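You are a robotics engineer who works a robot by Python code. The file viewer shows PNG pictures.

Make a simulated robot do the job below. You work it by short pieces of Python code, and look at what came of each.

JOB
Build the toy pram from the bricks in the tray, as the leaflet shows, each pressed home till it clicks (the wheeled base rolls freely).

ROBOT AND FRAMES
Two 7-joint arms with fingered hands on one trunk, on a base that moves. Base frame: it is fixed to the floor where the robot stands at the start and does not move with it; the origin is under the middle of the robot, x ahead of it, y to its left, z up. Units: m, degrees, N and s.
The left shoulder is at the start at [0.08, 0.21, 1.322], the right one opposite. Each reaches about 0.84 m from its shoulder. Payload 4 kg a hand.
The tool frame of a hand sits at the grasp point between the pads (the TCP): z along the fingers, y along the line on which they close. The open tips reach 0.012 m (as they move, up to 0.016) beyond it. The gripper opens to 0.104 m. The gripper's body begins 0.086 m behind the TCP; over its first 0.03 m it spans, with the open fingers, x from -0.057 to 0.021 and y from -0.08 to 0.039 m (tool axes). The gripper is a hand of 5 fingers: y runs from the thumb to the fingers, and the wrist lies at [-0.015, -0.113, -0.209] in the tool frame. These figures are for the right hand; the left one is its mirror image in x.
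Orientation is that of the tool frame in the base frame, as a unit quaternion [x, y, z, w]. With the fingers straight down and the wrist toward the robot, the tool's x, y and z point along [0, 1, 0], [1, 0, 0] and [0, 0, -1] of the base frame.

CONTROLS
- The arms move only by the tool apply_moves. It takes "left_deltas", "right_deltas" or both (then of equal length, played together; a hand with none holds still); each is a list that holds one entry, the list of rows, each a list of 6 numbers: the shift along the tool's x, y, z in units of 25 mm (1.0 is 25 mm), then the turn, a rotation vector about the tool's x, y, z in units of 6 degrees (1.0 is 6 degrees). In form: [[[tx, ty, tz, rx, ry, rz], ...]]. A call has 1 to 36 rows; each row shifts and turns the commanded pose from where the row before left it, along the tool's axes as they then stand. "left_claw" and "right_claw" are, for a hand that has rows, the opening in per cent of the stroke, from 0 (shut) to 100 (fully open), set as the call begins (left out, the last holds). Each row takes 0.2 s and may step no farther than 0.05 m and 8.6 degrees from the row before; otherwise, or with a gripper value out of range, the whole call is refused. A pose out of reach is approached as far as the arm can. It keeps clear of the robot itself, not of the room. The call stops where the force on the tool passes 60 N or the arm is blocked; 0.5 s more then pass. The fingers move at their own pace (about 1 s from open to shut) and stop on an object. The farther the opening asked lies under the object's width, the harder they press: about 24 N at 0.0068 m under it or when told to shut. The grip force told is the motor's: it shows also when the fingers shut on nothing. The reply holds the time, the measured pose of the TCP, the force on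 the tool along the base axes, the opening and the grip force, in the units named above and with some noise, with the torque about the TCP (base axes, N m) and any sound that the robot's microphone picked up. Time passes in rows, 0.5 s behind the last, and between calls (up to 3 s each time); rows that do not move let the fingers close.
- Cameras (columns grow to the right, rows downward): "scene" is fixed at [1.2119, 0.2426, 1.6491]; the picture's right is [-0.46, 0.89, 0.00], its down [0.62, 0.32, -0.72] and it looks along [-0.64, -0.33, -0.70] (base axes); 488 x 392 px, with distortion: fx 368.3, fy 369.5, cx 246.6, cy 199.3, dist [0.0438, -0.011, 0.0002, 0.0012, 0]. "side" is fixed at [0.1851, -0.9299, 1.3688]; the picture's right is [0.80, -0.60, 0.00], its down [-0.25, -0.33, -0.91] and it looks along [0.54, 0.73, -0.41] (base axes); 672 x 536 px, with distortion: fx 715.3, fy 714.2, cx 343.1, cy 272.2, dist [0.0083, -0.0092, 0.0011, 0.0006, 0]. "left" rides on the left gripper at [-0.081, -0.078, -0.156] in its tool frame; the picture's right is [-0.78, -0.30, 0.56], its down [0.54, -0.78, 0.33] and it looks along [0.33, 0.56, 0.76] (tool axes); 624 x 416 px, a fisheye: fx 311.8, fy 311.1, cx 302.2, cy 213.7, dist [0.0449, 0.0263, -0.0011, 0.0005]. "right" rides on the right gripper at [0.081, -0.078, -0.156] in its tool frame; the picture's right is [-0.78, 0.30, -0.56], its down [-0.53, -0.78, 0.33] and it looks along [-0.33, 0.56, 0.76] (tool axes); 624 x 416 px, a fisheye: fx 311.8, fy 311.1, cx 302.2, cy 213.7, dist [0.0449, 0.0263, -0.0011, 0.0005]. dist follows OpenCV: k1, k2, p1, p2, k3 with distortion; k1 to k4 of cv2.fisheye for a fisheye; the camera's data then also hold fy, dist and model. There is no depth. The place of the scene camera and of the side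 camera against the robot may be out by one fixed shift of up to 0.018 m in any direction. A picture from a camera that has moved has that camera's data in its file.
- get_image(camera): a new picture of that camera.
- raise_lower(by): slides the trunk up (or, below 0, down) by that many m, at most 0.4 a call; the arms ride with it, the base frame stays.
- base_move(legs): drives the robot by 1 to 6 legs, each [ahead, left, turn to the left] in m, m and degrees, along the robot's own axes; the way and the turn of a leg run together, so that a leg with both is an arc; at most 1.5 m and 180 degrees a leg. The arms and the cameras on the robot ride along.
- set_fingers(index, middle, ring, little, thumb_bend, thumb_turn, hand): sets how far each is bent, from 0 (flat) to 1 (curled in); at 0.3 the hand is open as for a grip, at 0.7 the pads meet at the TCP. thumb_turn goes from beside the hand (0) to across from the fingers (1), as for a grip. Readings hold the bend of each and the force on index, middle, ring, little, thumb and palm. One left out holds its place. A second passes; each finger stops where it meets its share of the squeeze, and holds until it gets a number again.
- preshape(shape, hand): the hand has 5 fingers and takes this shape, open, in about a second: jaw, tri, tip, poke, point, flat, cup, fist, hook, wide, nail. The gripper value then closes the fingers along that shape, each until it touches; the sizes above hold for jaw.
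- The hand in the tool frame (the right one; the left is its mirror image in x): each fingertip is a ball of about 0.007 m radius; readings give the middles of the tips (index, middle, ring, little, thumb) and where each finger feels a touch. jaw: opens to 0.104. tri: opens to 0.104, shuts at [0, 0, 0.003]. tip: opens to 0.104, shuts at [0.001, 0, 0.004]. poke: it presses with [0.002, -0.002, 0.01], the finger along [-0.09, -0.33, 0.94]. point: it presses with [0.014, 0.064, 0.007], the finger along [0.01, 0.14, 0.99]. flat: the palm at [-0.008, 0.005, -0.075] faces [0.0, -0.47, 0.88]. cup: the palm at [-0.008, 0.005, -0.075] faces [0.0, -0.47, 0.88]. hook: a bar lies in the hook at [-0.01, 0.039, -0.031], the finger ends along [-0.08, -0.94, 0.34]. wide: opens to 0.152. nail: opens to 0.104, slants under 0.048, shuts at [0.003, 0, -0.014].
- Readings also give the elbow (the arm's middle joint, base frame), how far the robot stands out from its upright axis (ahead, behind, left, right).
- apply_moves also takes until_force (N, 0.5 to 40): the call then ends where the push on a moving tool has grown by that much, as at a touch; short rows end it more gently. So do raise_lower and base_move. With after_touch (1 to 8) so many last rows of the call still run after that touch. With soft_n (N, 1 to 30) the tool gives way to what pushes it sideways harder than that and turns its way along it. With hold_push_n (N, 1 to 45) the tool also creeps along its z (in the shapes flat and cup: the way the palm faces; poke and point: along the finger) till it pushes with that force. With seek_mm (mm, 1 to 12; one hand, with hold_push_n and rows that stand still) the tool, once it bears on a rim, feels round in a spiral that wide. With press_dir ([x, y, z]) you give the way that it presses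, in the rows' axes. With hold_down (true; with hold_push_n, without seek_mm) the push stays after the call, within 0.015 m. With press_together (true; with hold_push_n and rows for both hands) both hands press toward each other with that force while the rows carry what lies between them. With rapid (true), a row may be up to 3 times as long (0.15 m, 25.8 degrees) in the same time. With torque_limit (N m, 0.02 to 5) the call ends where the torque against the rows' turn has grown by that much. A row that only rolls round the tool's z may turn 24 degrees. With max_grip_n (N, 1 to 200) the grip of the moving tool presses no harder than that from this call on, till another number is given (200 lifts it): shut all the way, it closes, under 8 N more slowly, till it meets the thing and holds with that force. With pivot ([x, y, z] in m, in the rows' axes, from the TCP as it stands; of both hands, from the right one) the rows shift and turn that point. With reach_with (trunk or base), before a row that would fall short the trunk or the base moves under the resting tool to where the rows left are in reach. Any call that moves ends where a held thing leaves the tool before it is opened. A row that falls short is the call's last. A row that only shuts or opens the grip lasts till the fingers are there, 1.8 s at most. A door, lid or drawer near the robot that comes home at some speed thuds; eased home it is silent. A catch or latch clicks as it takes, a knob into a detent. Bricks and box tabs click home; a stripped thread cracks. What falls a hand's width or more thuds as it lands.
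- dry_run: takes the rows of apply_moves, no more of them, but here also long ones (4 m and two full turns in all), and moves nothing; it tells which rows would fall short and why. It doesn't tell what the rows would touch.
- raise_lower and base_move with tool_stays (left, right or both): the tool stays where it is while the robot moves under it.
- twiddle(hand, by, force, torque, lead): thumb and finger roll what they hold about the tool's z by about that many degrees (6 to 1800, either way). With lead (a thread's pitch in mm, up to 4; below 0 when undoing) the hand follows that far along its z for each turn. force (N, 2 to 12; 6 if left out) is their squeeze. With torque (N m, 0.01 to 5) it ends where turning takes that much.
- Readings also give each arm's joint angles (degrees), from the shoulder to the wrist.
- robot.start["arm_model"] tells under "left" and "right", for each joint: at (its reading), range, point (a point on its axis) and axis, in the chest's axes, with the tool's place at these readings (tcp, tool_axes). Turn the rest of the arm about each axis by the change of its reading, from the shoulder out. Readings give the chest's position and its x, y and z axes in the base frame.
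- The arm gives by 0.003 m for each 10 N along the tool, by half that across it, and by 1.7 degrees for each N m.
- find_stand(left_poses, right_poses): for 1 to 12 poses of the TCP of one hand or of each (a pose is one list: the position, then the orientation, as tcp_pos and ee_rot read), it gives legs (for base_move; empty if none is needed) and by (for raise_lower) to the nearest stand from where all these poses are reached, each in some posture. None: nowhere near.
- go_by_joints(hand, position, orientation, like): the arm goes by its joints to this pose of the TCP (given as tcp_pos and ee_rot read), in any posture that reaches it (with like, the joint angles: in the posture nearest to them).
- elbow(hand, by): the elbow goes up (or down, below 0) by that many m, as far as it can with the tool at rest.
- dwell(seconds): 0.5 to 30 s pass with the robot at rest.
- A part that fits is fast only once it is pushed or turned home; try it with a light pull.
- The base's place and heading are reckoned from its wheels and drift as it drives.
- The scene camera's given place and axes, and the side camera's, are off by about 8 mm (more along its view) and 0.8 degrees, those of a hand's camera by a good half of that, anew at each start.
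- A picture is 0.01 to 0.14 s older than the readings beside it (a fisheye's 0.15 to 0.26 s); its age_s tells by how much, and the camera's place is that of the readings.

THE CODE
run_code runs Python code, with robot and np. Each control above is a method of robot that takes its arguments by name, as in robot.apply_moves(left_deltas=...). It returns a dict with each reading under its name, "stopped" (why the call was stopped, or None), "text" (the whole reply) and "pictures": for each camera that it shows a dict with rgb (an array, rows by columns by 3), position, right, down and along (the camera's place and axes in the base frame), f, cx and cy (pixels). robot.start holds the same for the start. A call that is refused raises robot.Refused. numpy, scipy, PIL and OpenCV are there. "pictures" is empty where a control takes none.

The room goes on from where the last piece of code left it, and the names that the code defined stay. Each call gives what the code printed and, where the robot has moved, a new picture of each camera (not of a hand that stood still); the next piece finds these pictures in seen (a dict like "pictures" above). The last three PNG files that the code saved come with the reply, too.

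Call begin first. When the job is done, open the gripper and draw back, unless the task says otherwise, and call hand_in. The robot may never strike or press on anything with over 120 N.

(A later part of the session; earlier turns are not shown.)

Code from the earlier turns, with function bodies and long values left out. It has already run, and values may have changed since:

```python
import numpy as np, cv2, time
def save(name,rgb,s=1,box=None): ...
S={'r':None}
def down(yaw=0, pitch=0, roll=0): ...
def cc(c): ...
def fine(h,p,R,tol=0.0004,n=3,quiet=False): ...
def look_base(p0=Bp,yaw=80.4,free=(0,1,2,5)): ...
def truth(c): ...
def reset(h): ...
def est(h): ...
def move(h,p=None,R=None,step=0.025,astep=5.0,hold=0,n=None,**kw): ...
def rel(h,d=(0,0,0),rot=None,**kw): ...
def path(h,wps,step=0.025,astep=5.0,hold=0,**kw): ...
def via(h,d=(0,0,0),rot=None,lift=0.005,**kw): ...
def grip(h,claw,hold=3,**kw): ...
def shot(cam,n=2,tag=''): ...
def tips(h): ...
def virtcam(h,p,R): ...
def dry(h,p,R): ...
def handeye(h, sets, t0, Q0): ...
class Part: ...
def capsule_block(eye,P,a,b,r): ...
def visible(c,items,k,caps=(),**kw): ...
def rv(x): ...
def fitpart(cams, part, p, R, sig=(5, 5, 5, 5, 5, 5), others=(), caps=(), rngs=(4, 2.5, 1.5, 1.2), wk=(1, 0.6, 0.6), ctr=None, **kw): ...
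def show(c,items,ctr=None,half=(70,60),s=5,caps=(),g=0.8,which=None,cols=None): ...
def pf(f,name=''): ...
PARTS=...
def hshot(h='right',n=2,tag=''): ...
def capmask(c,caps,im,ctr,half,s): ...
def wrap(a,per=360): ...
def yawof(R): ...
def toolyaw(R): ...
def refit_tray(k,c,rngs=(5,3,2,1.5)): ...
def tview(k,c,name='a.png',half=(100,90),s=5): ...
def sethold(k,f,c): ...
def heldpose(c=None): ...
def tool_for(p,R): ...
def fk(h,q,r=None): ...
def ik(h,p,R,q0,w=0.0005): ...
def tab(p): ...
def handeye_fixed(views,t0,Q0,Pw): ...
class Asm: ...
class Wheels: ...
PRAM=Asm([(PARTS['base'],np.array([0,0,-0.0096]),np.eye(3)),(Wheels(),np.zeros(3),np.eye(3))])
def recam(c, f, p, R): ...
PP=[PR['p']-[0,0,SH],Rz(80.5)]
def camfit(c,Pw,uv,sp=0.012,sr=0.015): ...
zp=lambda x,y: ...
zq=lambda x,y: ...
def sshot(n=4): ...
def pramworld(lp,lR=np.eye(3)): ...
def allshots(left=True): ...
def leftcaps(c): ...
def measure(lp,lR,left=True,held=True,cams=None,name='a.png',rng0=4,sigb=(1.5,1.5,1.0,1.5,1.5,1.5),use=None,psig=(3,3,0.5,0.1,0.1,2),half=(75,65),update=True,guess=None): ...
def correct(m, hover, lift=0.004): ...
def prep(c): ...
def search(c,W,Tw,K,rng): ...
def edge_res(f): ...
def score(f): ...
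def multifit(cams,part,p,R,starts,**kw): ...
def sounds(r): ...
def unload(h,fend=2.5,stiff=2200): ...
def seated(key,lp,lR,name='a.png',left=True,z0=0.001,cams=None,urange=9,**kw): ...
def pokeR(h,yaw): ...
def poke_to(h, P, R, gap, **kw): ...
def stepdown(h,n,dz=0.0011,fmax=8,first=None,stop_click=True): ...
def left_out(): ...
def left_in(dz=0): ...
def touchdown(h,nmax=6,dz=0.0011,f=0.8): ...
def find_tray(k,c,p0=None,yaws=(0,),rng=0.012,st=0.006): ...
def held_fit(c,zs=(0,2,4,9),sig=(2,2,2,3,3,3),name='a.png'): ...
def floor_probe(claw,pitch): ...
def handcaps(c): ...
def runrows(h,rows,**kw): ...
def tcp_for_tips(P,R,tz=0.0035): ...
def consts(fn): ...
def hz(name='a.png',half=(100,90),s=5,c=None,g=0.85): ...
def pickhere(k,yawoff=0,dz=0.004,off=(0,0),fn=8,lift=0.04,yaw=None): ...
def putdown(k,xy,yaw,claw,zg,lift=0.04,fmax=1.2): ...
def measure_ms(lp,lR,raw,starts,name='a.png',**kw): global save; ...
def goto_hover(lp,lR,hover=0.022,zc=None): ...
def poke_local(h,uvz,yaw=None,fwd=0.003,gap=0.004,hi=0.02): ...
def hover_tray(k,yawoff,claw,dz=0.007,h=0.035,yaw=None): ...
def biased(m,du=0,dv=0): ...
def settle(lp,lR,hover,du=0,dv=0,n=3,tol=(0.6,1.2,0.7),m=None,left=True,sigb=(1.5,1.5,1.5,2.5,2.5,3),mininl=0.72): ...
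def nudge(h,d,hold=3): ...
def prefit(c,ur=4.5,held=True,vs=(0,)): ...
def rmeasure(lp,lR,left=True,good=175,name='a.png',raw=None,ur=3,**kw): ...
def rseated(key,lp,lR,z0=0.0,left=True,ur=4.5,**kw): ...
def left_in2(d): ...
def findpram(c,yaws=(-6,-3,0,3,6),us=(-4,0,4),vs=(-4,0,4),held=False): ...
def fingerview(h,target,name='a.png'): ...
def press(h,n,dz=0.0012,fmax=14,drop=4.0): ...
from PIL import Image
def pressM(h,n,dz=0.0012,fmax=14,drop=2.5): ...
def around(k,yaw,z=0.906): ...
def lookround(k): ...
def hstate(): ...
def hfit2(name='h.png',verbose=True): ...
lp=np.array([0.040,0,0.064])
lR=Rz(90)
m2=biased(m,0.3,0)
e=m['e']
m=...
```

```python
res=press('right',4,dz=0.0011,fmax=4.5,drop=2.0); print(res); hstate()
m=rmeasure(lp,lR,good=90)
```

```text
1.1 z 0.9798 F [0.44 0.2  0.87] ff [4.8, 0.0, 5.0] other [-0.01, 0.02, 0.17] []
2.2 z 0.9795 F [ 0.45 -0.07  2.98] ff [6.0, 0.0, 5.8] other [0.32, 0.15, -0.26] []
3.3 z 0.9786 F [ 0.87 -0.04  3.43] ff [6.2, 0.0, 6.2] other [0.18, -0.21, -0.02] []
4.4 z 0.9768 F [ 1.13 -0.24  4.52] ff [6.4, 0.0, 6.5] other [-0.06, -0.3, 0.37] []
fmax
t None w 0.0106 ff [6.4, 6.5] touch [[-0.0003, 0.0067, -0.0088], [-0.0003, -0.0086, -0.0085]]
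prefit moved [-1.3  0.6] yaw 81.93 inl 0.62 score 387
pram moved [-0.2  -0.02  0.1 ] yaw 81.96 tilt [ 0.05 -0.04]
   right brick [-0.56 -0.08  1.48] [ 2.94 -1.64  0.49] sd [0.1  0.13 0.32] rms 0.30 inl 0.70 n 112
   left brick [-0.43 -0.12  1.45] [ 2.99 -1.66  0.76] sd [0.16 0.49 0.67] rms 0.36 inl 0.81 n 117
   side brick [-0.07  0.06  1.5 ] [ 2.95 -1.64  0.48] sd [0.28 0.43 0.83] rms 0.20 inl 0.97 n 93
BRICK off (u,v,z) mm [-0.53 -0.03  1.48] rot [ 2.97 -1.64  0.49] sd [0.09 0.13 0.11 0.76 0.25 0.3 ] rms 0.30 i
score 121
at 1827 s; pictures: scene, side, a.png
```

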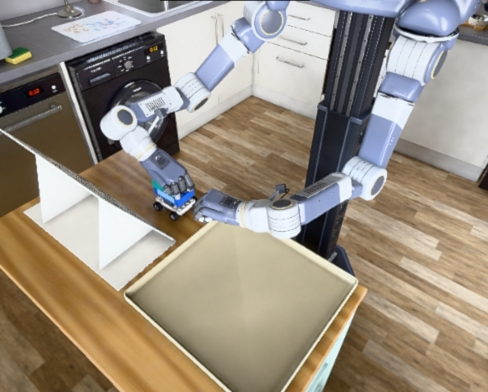

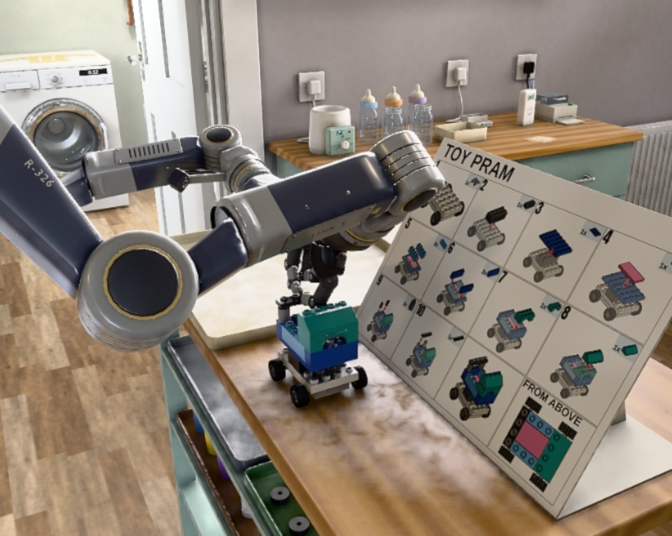

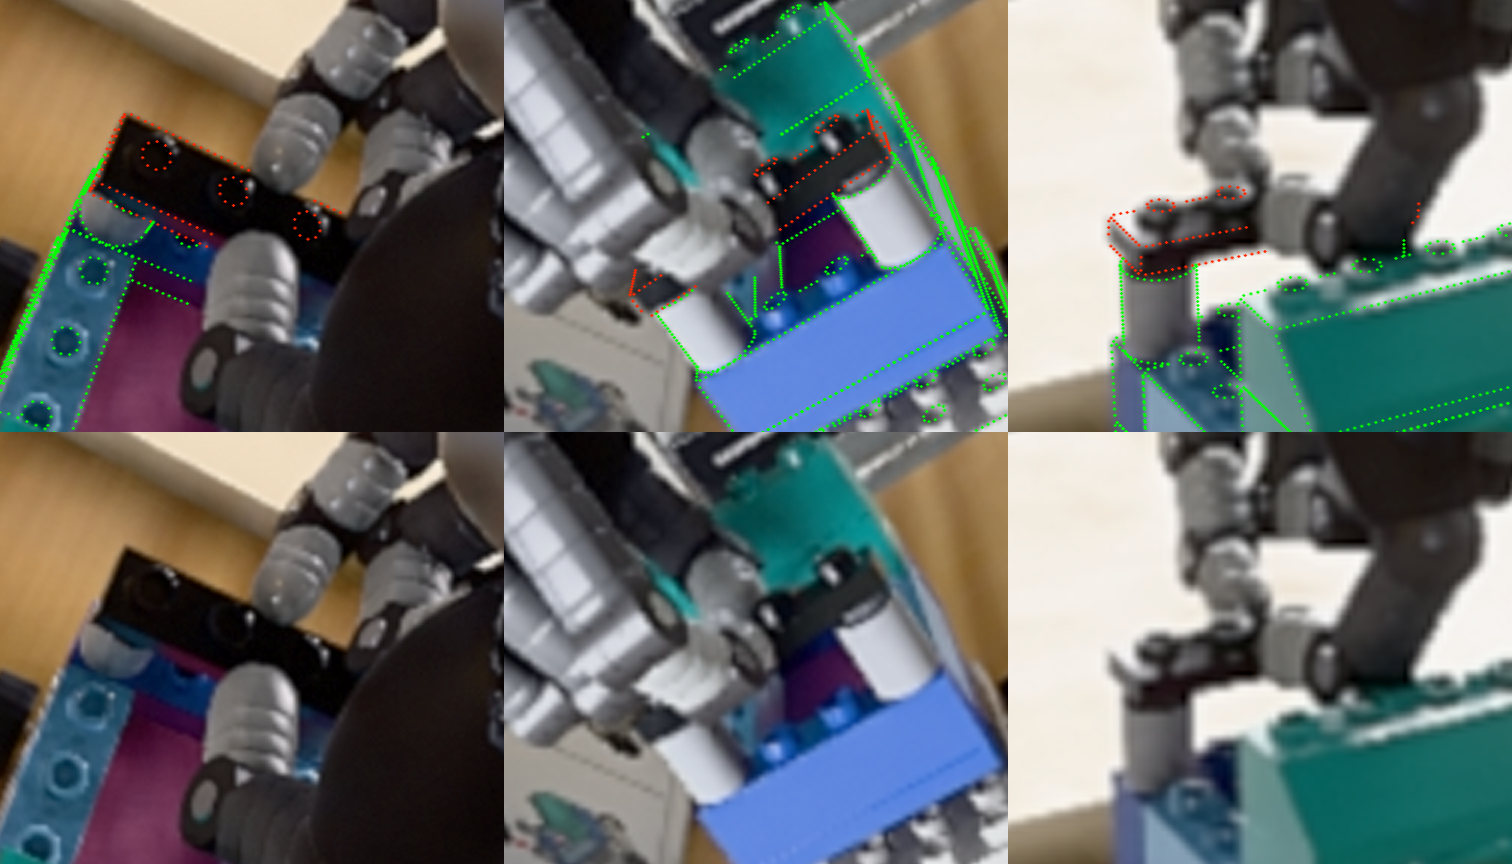

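```python
res=press('right',2,dz=0.0011,fmax=6.8,drop=1.8); print(res); hstate()
m=rmeasure(lp,lR,good=90)
```

```text
1.1 z 0.9764 F [0.19 0.3  4.99] ff [6.7, 0.0, 7.1] other [0.21, 0.31, 0.15] []
2.2 z 0.976 F [ 0.25 -0.44  5.62] ff [6.9, 0.1, 7.1] other [-0.14, 0.19, -0.01] []
n
t None w 0.0109 ff [6.9, 7.1] touch [[-0.0004, 0.007, -0.0093], [-0.0008, -0.0082, -0.01]]
prefit moved [-1.   1.1] yaw 82.08 inl 0.52 score 326
pram moved [-0.17 -0.05  0.12] yaw 82.05 tilt [ 0.04 -0.05]
   right brick [-0.27  0.12  1.43] [ 2.63 -1.68 -0.02] sd [0.1  0.13 0.29] rms 0.28 inl 0.79 n 114
   left brick [-0.55 -0.02  1.42] [ 2.7  -1.7  -0.06] sd [0.15 0.48 0.65] rms 0.36 inl 0.71 n 115
   side brick [-0.22  0.24  1.44] [ 2.66 -1.69 -0.13] sd [0.28 0.44 0.85] rms 0.22 inl 0.97 n 92
BRICK off (u,v,z) mm [-0.28  0.1   1.44] rot [ 2.66 -1.69 -0.04] sd [0.08 0.12 0.1  0.74 0.24 0.27] rms 0.30 i
score 124
at 1830 s; pictures: scene, side, a.png
```

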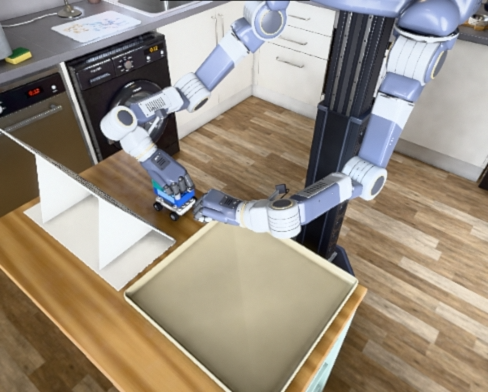

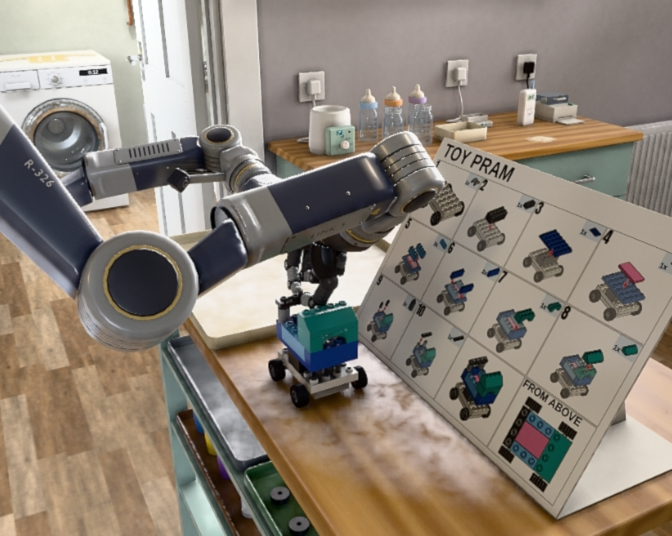

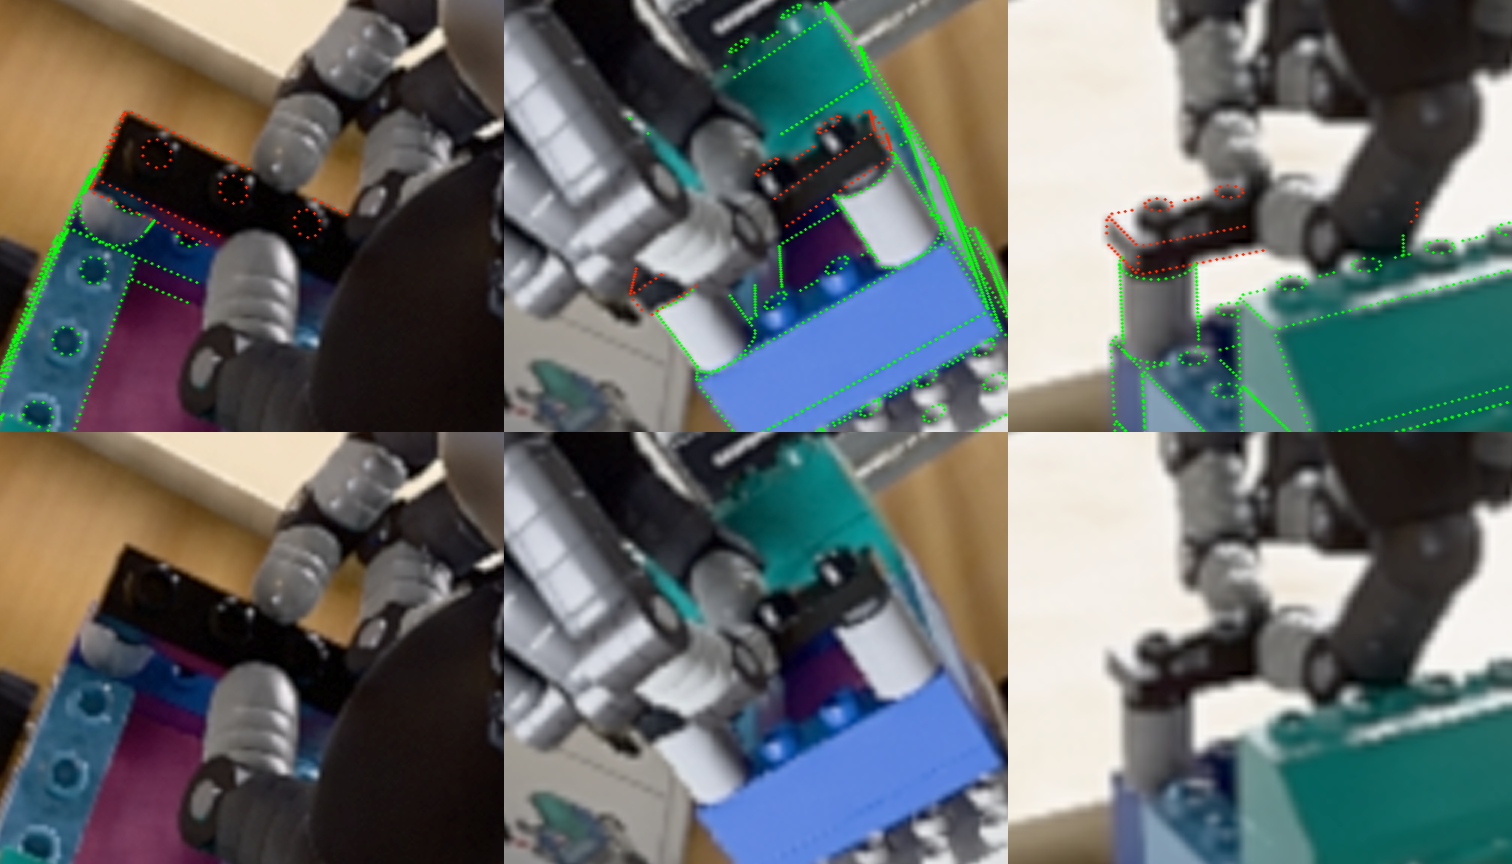

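```python
unload('right',fend=1.2,stiff=1800)
grip('right',21,hold=5)
c=hshot()
pw,Rw=pramworld(lp+[0,0.0155,0.0022],lR)
p0,R0=est('right')
tp=pw-R0@np.array([0.0026,-0.0005,-0.0042])
print('shift',(PP[1].T@(tp-p0)*1e3).round(1))
move('right',tp,R0,step=0.004,hold=3,until_force=2)
m=rseated('black',lp,lR,z0=0.0014)
print('tips local',[(PP[1].T@(t-PP[0])*1000).round(1) for t in tips('right')[[0,4]]])
```

```text
unload F 5.99 up 2.4 []
  unload F 2.63 up 1.1 []
  unload F 1.7 up 1.1 []
  F -0.37
r p=[ 0.6257 -0.2434  0.9766] yaw=80.3 z=[-0.235  0.091 -0.968] F=[-0.6, 0.6, 0.3] M=[-0.01, 0.03, 0.03] w=0.0222 g=0.0 ff=[0.1, 0.0, 0.0, 0.0, 0.1, 0.0] | right joints allow a turn about the tool's z of: [140.0, -60.0]
shift [ 2.2 15.   1.6]
r p=[ 0.6108 -0.239   0.9783] yaw=80.3 z=[-0.235  0.091 -0.968] F=[-0.7, 0.1, 0.0] M=[-0.02, -0.02, -0.01] w=0.0222 g=0.1 ff=[0.1, 0.1, 0.0, 0.0, 0.1, 0.0] | right joints allow a turn about the tool's z of: [130.0, -100.0]
prefit moved [-2.2  0.3] yaw 82.19 inl 0.76 score 420
   right pram dx [ 0.12  0.31 -0.94  0.15  0.01  0.02] rms 0.30 inl 0.80 n 943
   left pram dx [-0.32  0.64  1.15  0.02  0.24  0.23] rms 0.35 inl 0.68 n 1270
   side pram dx [ 2.14  2.88 -1.8   0.01 -0.15 -0.31] rms 0.25 inl 0.88 n 1396
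pram moved [-0.02  0.03  0.1 ] yaw 82.27 tilt [ 0.03 -0.06]
   scores [110. 118. 121. 109.  92.] [1.0, 0.5, 0.0, 1.4, 3.3]
   right brick [-0.38  0.09  1.31] [ 2.7  -1.62 -0.49] sd [0.11 0.17 0.43] rms 0.22 inl 0.86 n 84
   left brick [-0.59  0.19  1.27] [ 2.78 -1.63 -0.28] sd [0.14 0.45 0.63] rms 0.32 inl 0.81 n 109
   side brick [-0.    0.43  1.32] [ 2.69 -1.59  0.58] sd [0.3  0.37 0.62] rms 0.29 inl 0.85 n 96
BRICK off (u,v,z) mm [-0.29  0.13  1.32] rot [ 2.71 -1.61 -0.19] sd [0.09 0.16 0.1  0.76 0.23 0.33] rms 0.30 inl 0.79
tips local [array([59.3, 13.5, 76.8]), array([21.7, 13.9, 75.3])]
at 1838 s; pictures: scene, right, side, a.png
```

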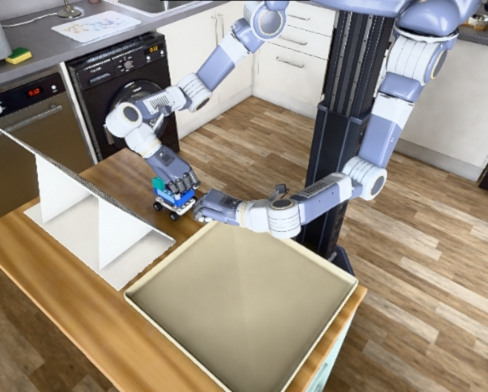

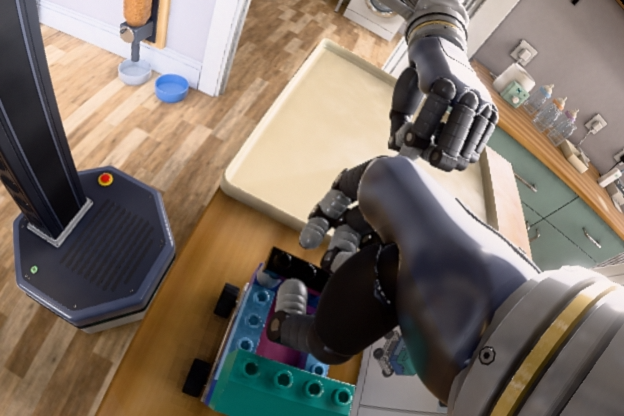

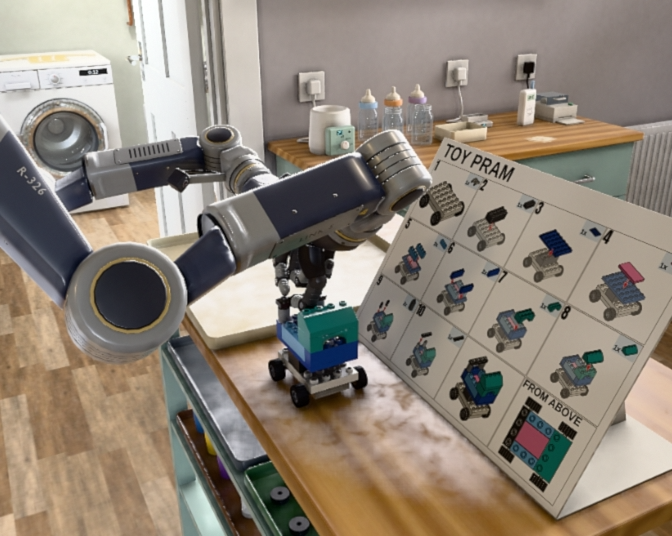

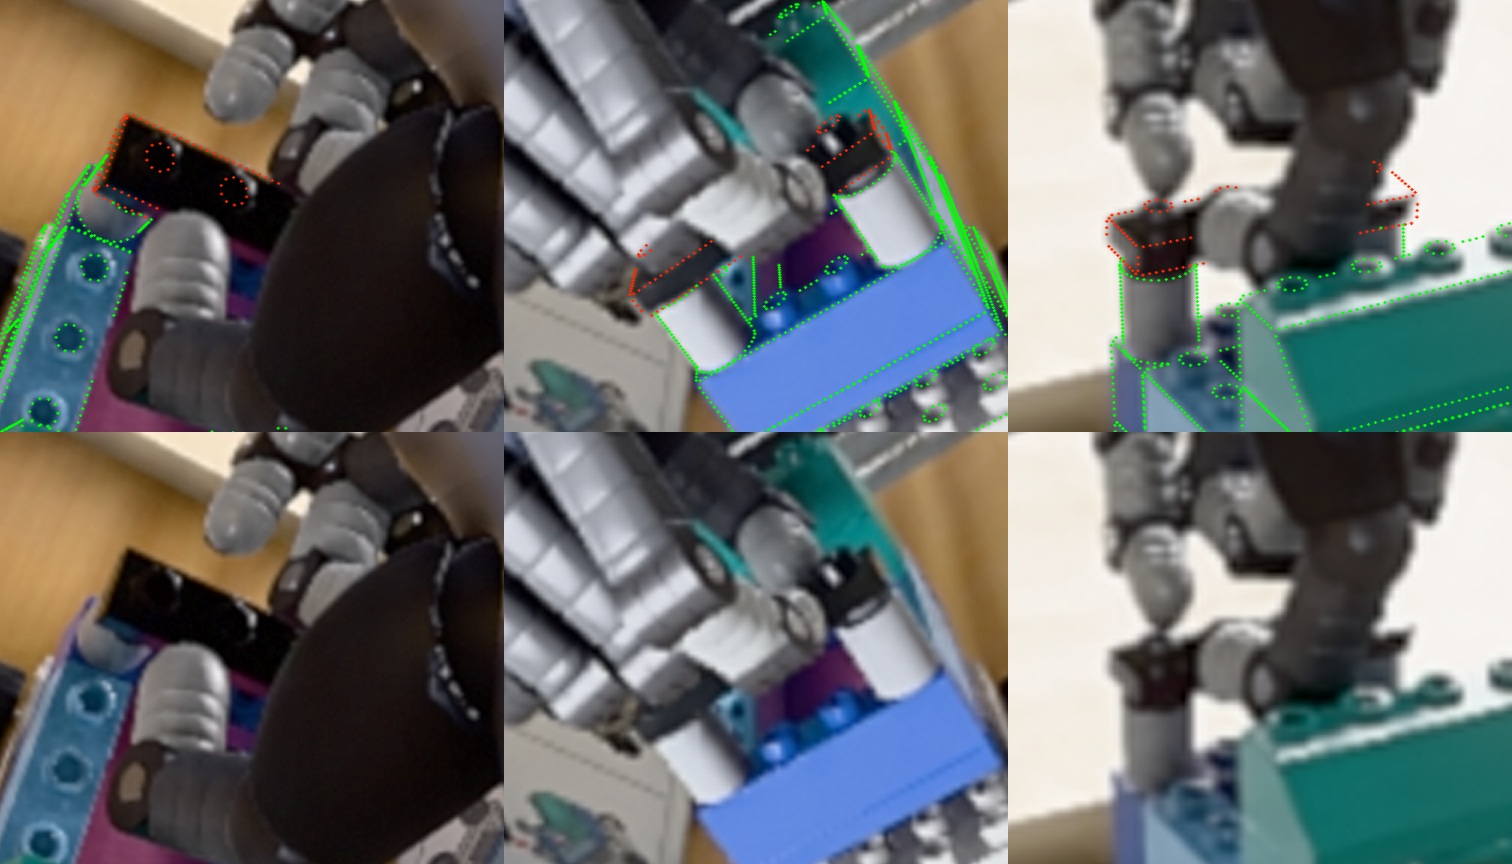

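```python
r=grip('right',0,hold=8,max_grip_n=6); hstate()
if not sounds(S['r']):
    res=press('right',4,dz=0.0011,fmax=5.8,drop=1.8); print(res); hstate()
m=rseated('black',lp,lR,z0=0.0005)
```

```text
r p=[ 0.6116 -0.2385  0.9799] yaw=80.3 z=[-0.235  0.091 -0.968] F=[-0.2, 0.7, 0.6] M=[-0.02, 0.03, 0.02] w=0.01 g=6.0 ff=[5.7, 0.1, 0.1, 0.0, 5.6, 0.0] | right joints allow a turn about the tool's z of: [130.0, -100.0]
t None w 0.01 ff [5.7, 5.6] touch [[0.0, 0.0063, -0.0084], [0.0002, -0.0092, -0.0082]]
1.1 z 0.9795 F [ 1.13 -0.87  3.36] ff [6.5, 0.1, 6.3] other [0.04, -0.2, -0.21] []
2.2 z 0.9781 F [ 0.24 -0.09  3.59] ff [6.4, 0.1, 6.4] other [0.43, -0.06, -0.04] []
3.3 z 0.9778 F [ 1.05 -0.46  4.07] ff [6.7, 0.0, 6.8] other [-0.07, -0.05, 0.07] []
4.4 z 0.9779 F [ 0.53 -0.46  6.11] ff [7.8, 0.1, 7.7] other [0.28, -0.01, -0.1] ['heard: click']
click
t None w 0.0103 ff [7.8, 7.7] touch [[-0.0008, 0.0067, -0.0081], [-0.0004, -0.0087, -0.0083]]
prefit moved [-0.1  0.4] yaw 82.34 inl 0.74 score 432
   right pram dx [ 0.1   0.03  0.69  0.07 -0.08 -0.05] rms 0.29 inl 0.81 n 953
   left pram dx [-0.54 -0.37  0.51  0.1   0.17  0.06] rms 0.37 inl 0.67 n 1273
   side pram dx [ 1.68  2.73 -1.71  0.08 -0.1  -0.29] rms 0.26 inl 0.87 n 1389
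pram moved [0.01 0.16 0.08] yaw 82.39 tilt [ 0.01 -0.05]
   scores [115. 133. 133. 133. 133.] [0.8, 0.0, 0.0, 0.0, 0.0]
   right brick [-0.16 -0.09  0.05] [-0.42 -0.89 -0.48] sd [0.11 0.17 0.41] rms 0.28 inl 0.83 n 77
   left brick [-0.26  0.18  0.05] [-0.32 -0.89 -0.57] sd [0.14 0.41 0.57] rms 0.29 inl 0.79 n 126
   side brick [-0.18  0.35  0.04] [-0.37 -0.88 -0.04] sd [0.3  0.36 0.57] rms 0.28 inl 0.84 n 94
BRICK off (u,v,z) mm [-0.17  0.04  0.06] rot [-0.39 -0.89 -0.43] sd [0.09 0.15 0.08 0.7  0.2  0.3 ] rms 0.29 inl 0.81
at 1845 s; pictures: scene, right, side, a.png
```

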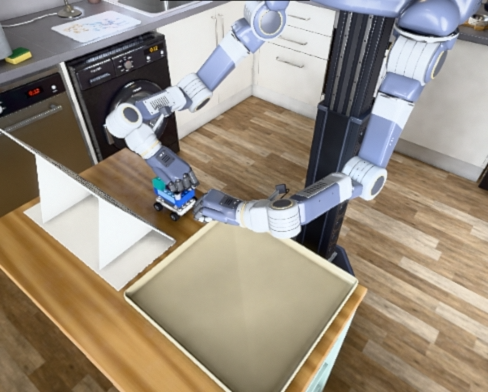

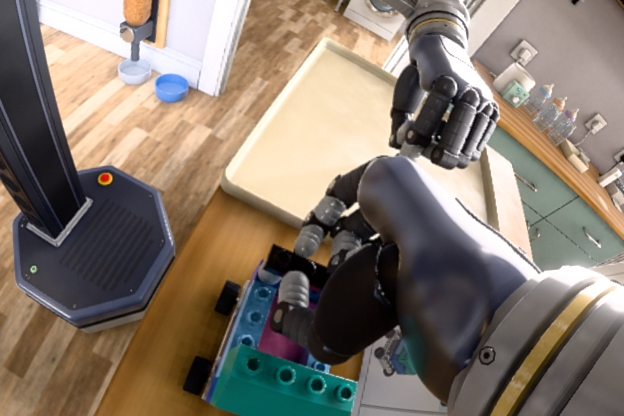

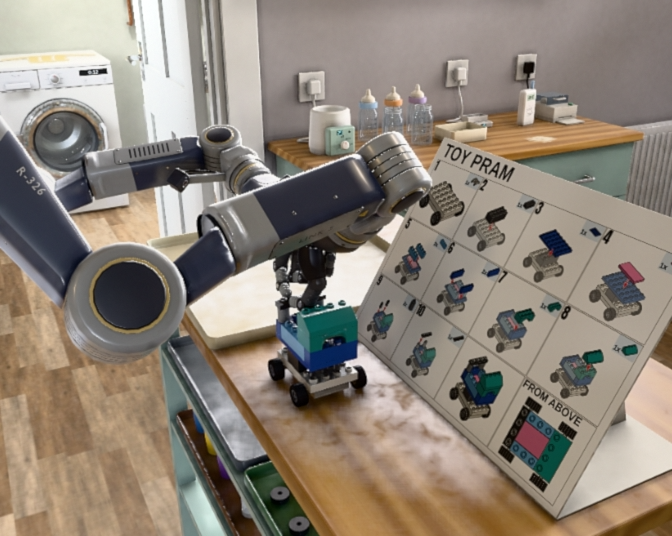

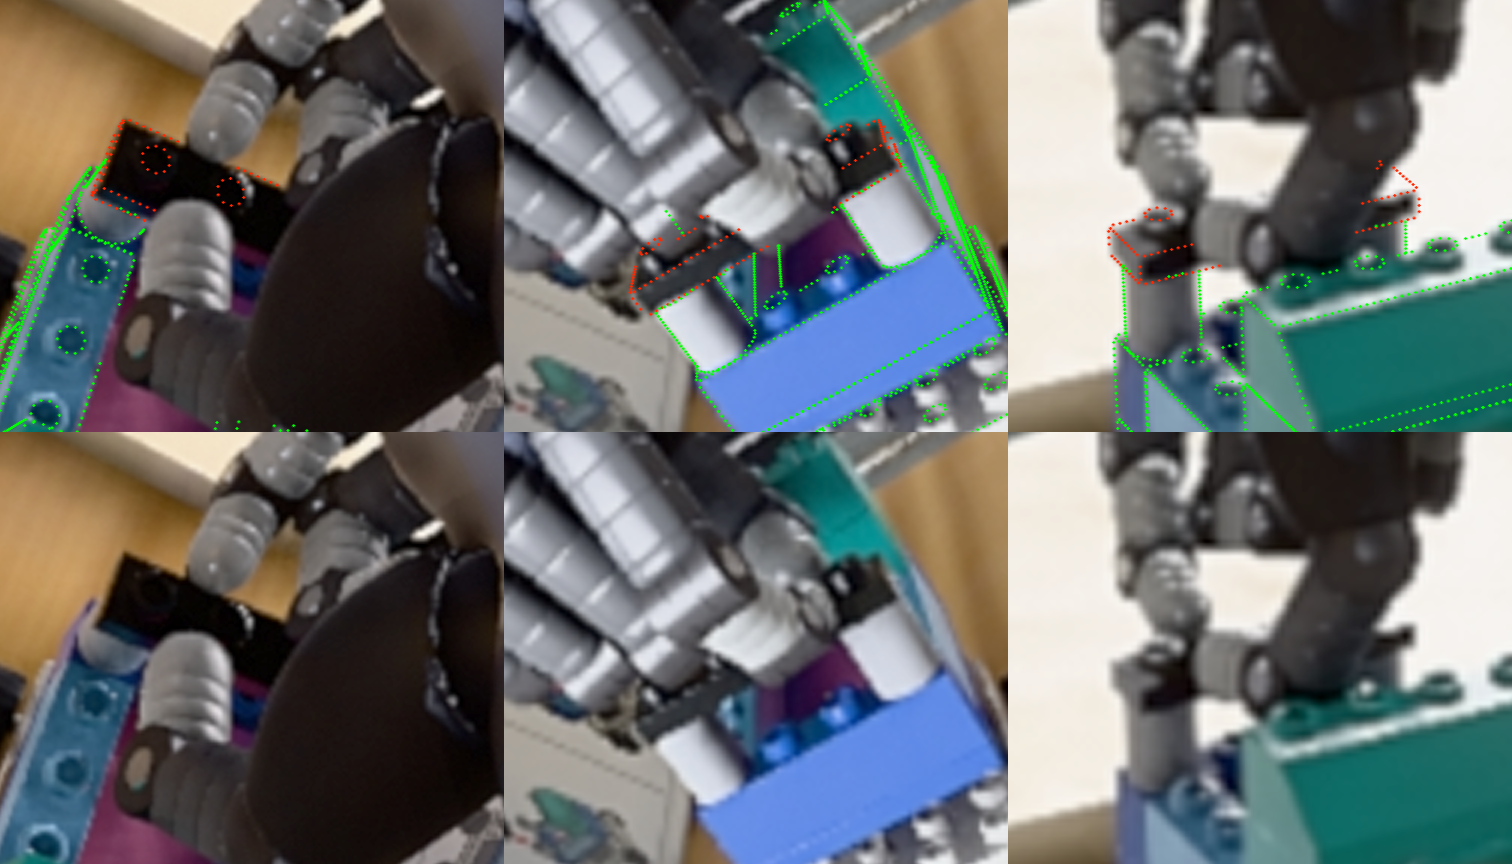

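```python
unload('right',fend=1.2,stiff=1800)
grip('right',21,hold=5,max_grip_n=200)
rel('right',(0,0,0.025),step=0.004)
p0,R0=est('right'); move('right',p0+[0,0,0.035],down(82),step=0.008,astep=3,hold=3)
m=rseated('black',lp,lR,z0=0.0)
PRAM.items.append((PARTS['black'],lp.copy(),lR.copy()))
```

```text
unload F 5.33 up 2.0 []
  unload F 2.28 up 1.1 []
  F 0.49
r p=[ 0.6116 -0.2387  0.9778] yaw=80.1 z=[-0.233  0.093 -0.968] F=[-0.3, -0.9, 0.1] M=[0.04, 0.04, 0.01] w=0.0221 g=0.0 ff=[0.1, 0.1, 0.0, 0.0, 0.0, 0.0] | right joints allow a turn about the tool's z of: [130.0, -100.0]
r p=[ 0.6103 -0.2375  1.0037] yaw=80.1 z=[-0.233  0.093 -0.968] F=[-0.5, 0.6, -0.3] M=[-0.01, 0.02, 0.0] w=0.0221 g=0.1 ff=[0.0, 0.1, 0.1, 0.0, 0.1, 0.0] | right joints allow a turn about the tool's z of: [130.0, -100.0]
r p=[ 0.6107 -0.2384  1.0372] yaw=81.6 z=[-0.004  0.004 -1.   ] F=[-0.3, -0.4, 0.3] M=[-0.03, 0.0, 0.01] w=0.0221 g=0.1 ff=[0.1, 0.1, 0.0, 0.0, 0.0, 0.0] | right joints allow a turn about the tool's z of: [130.0, -120.0]
prefit moved [-0.9  0.5] yaw 82.40 inl 0.86 score 569
   right pram dx [ 0.03 -0.07  0.46 -0.12  0.09  0.02] rms 0.24 inl 0.90 n 1116
   left pram dx [-0.74 -0.96  0.4   0.19  0.24 -0.25] rms 0.34 inl 0.74 n 1429
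   side pram dx [ 1.71  2.33 -1.75  0.08 -0.1  -0.29] rms 0.25 inl 0.88 n 1394
pram moved [-0.09  0.21  0.1 ] yaw 82.31 tilt [ 0.02 -0.02]
   scores [159. 222. 223. 223. 223.] [1.6, 0.0, 0.0, 0.0, 0.0]
   right brick [-0.38  0.13  0.23] [-0.06 -1.19 -0.04] sd [0.14 0.13 0.39] rms 0.25 inl 0.83 n 119
   left brick [-0.34  0.11  0.21] [-0.03 -1.23 -0.47] sd [0.14 0.41 0.57] rms 0.32 inl 0.79 n 177
   side brick [-0.22  0.04  0.24] [-0.06 -1.18 -0.05] sd [0.25 0.3  0.53] rms 0.20 inl 0.96 n 176
BRICK off (u,v,z) mm [-0.35  0.14  0.24] rot [-0.06 -1.19 -0.1 ] sd [0.09 0.12 0.06 0.55 0.19 0.28] rms 0.26 inl 0.89
at 1854 s; pictures: scene, right, side, a.png
```

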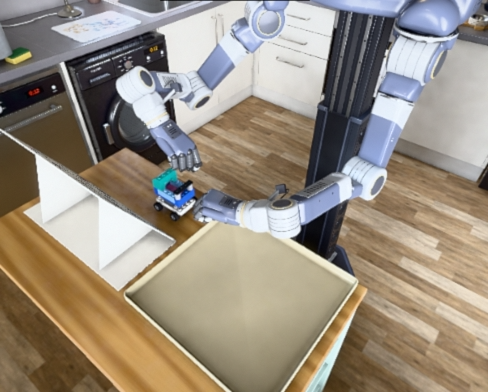

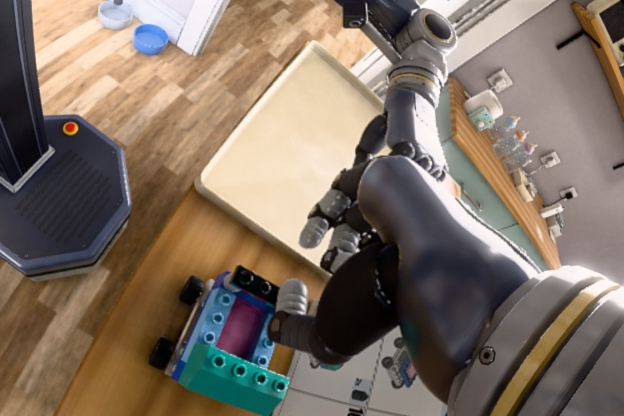

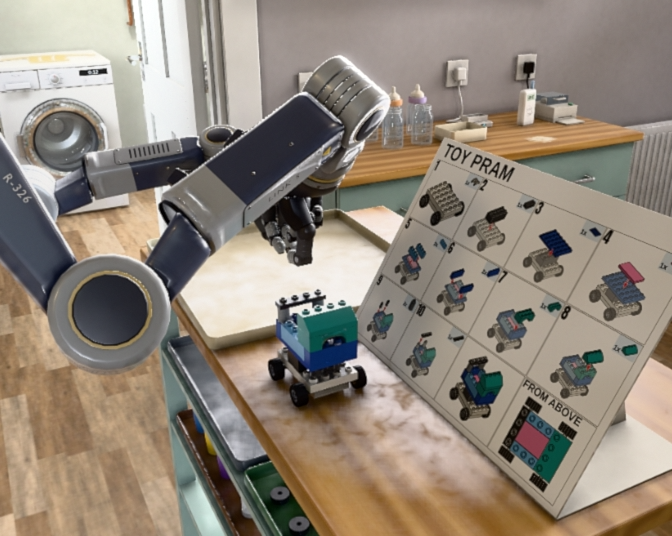

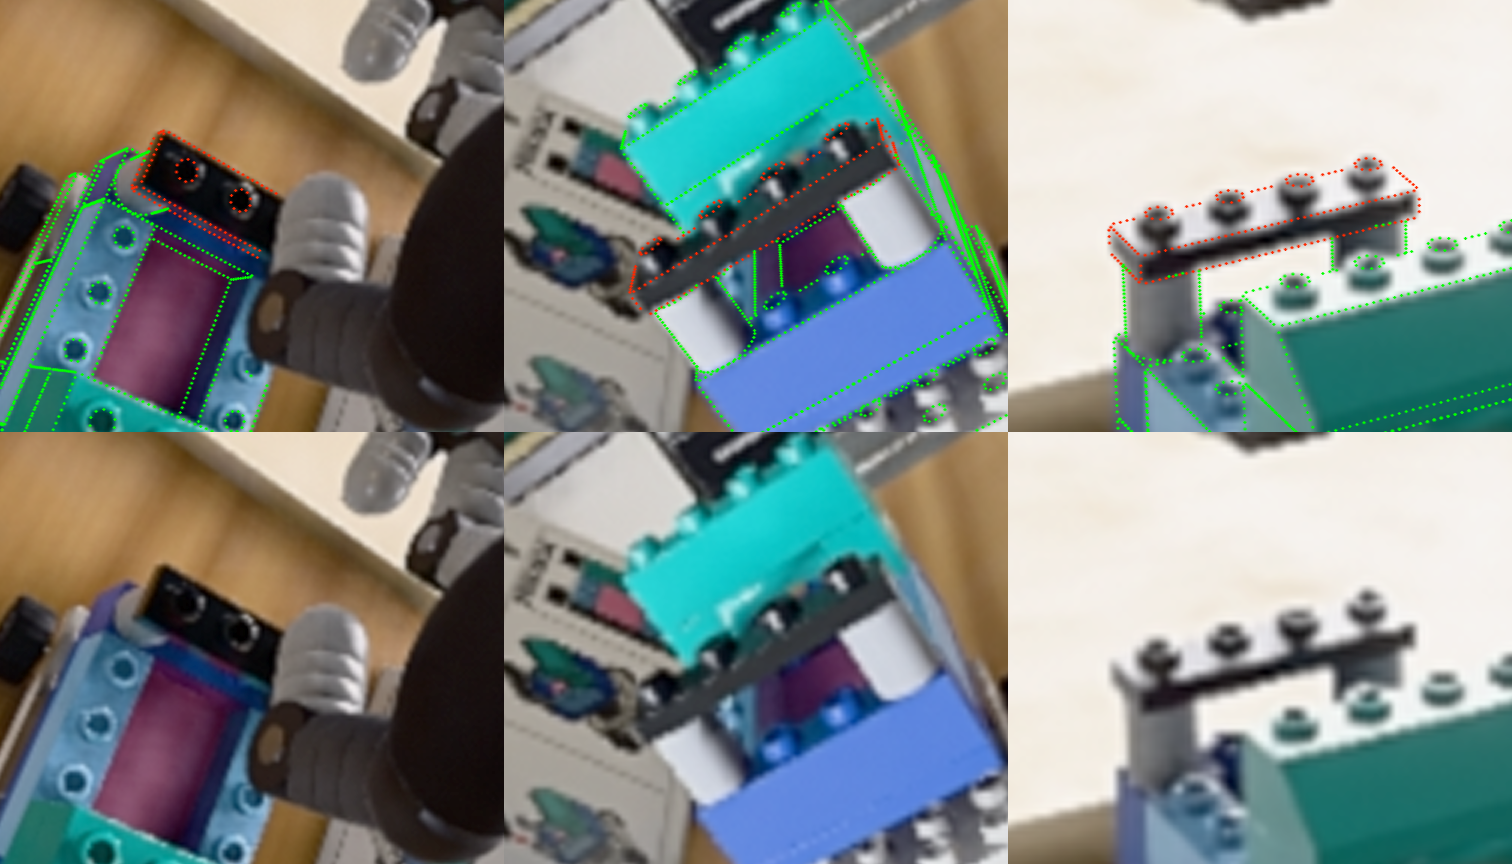

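```python
left_out()
p0,R0=est('right')
path('right',[(np.r_[p0[:2],1.07],R0),(np.array([0.60,-0.35,1.07]),down(-9))],step=0.02,astep=6,hold=3)
c=hshot(); findpram(c,yaws=(0,),us=(-4,0,4),vs=(0,))
cs=sshot()
Image.fromarray(c['rgb']).resize((1560,1040),Image.LANCZOS).save('r.png')
Image.fromarray(cs['rgb']).crop((250,130,672,520)).resize((1477,1365),Image.LANCZOS).save('s.png')
save('a.png',show(c,[(PRAM,PP[0],PP[1])],half=(110,95),s=5))
```

```text
left elbow [0.3875, 0.2473, 1.0347] [39.9, 20.9, 21.8, 97.9, 61.4, -71.0, -57.4]
r p=[ 0.6013 -0.3498  1.0714] yaw=-8.8 z=[-0.001  0.004 -1.   ] F=[-0.1, -0.2, -0.9] M=[0.0, 0.01, 0.01] w=0.0221 g=0.2 ff=[0.0, 0.1, 0.0, 0.0, 0.0, 0.0] | right joints allow a turn about the tool's z of: [50.0, -190.0]
[646, 645, 348]
pram [ 0.6189 -0.2821  0.9166] yaw 81.94 inl 0.69 [[ 0.657 -0.175  0.917]]
at 1865 s; pictures: scene, right, left, side, r.png, s.png, a.png
```

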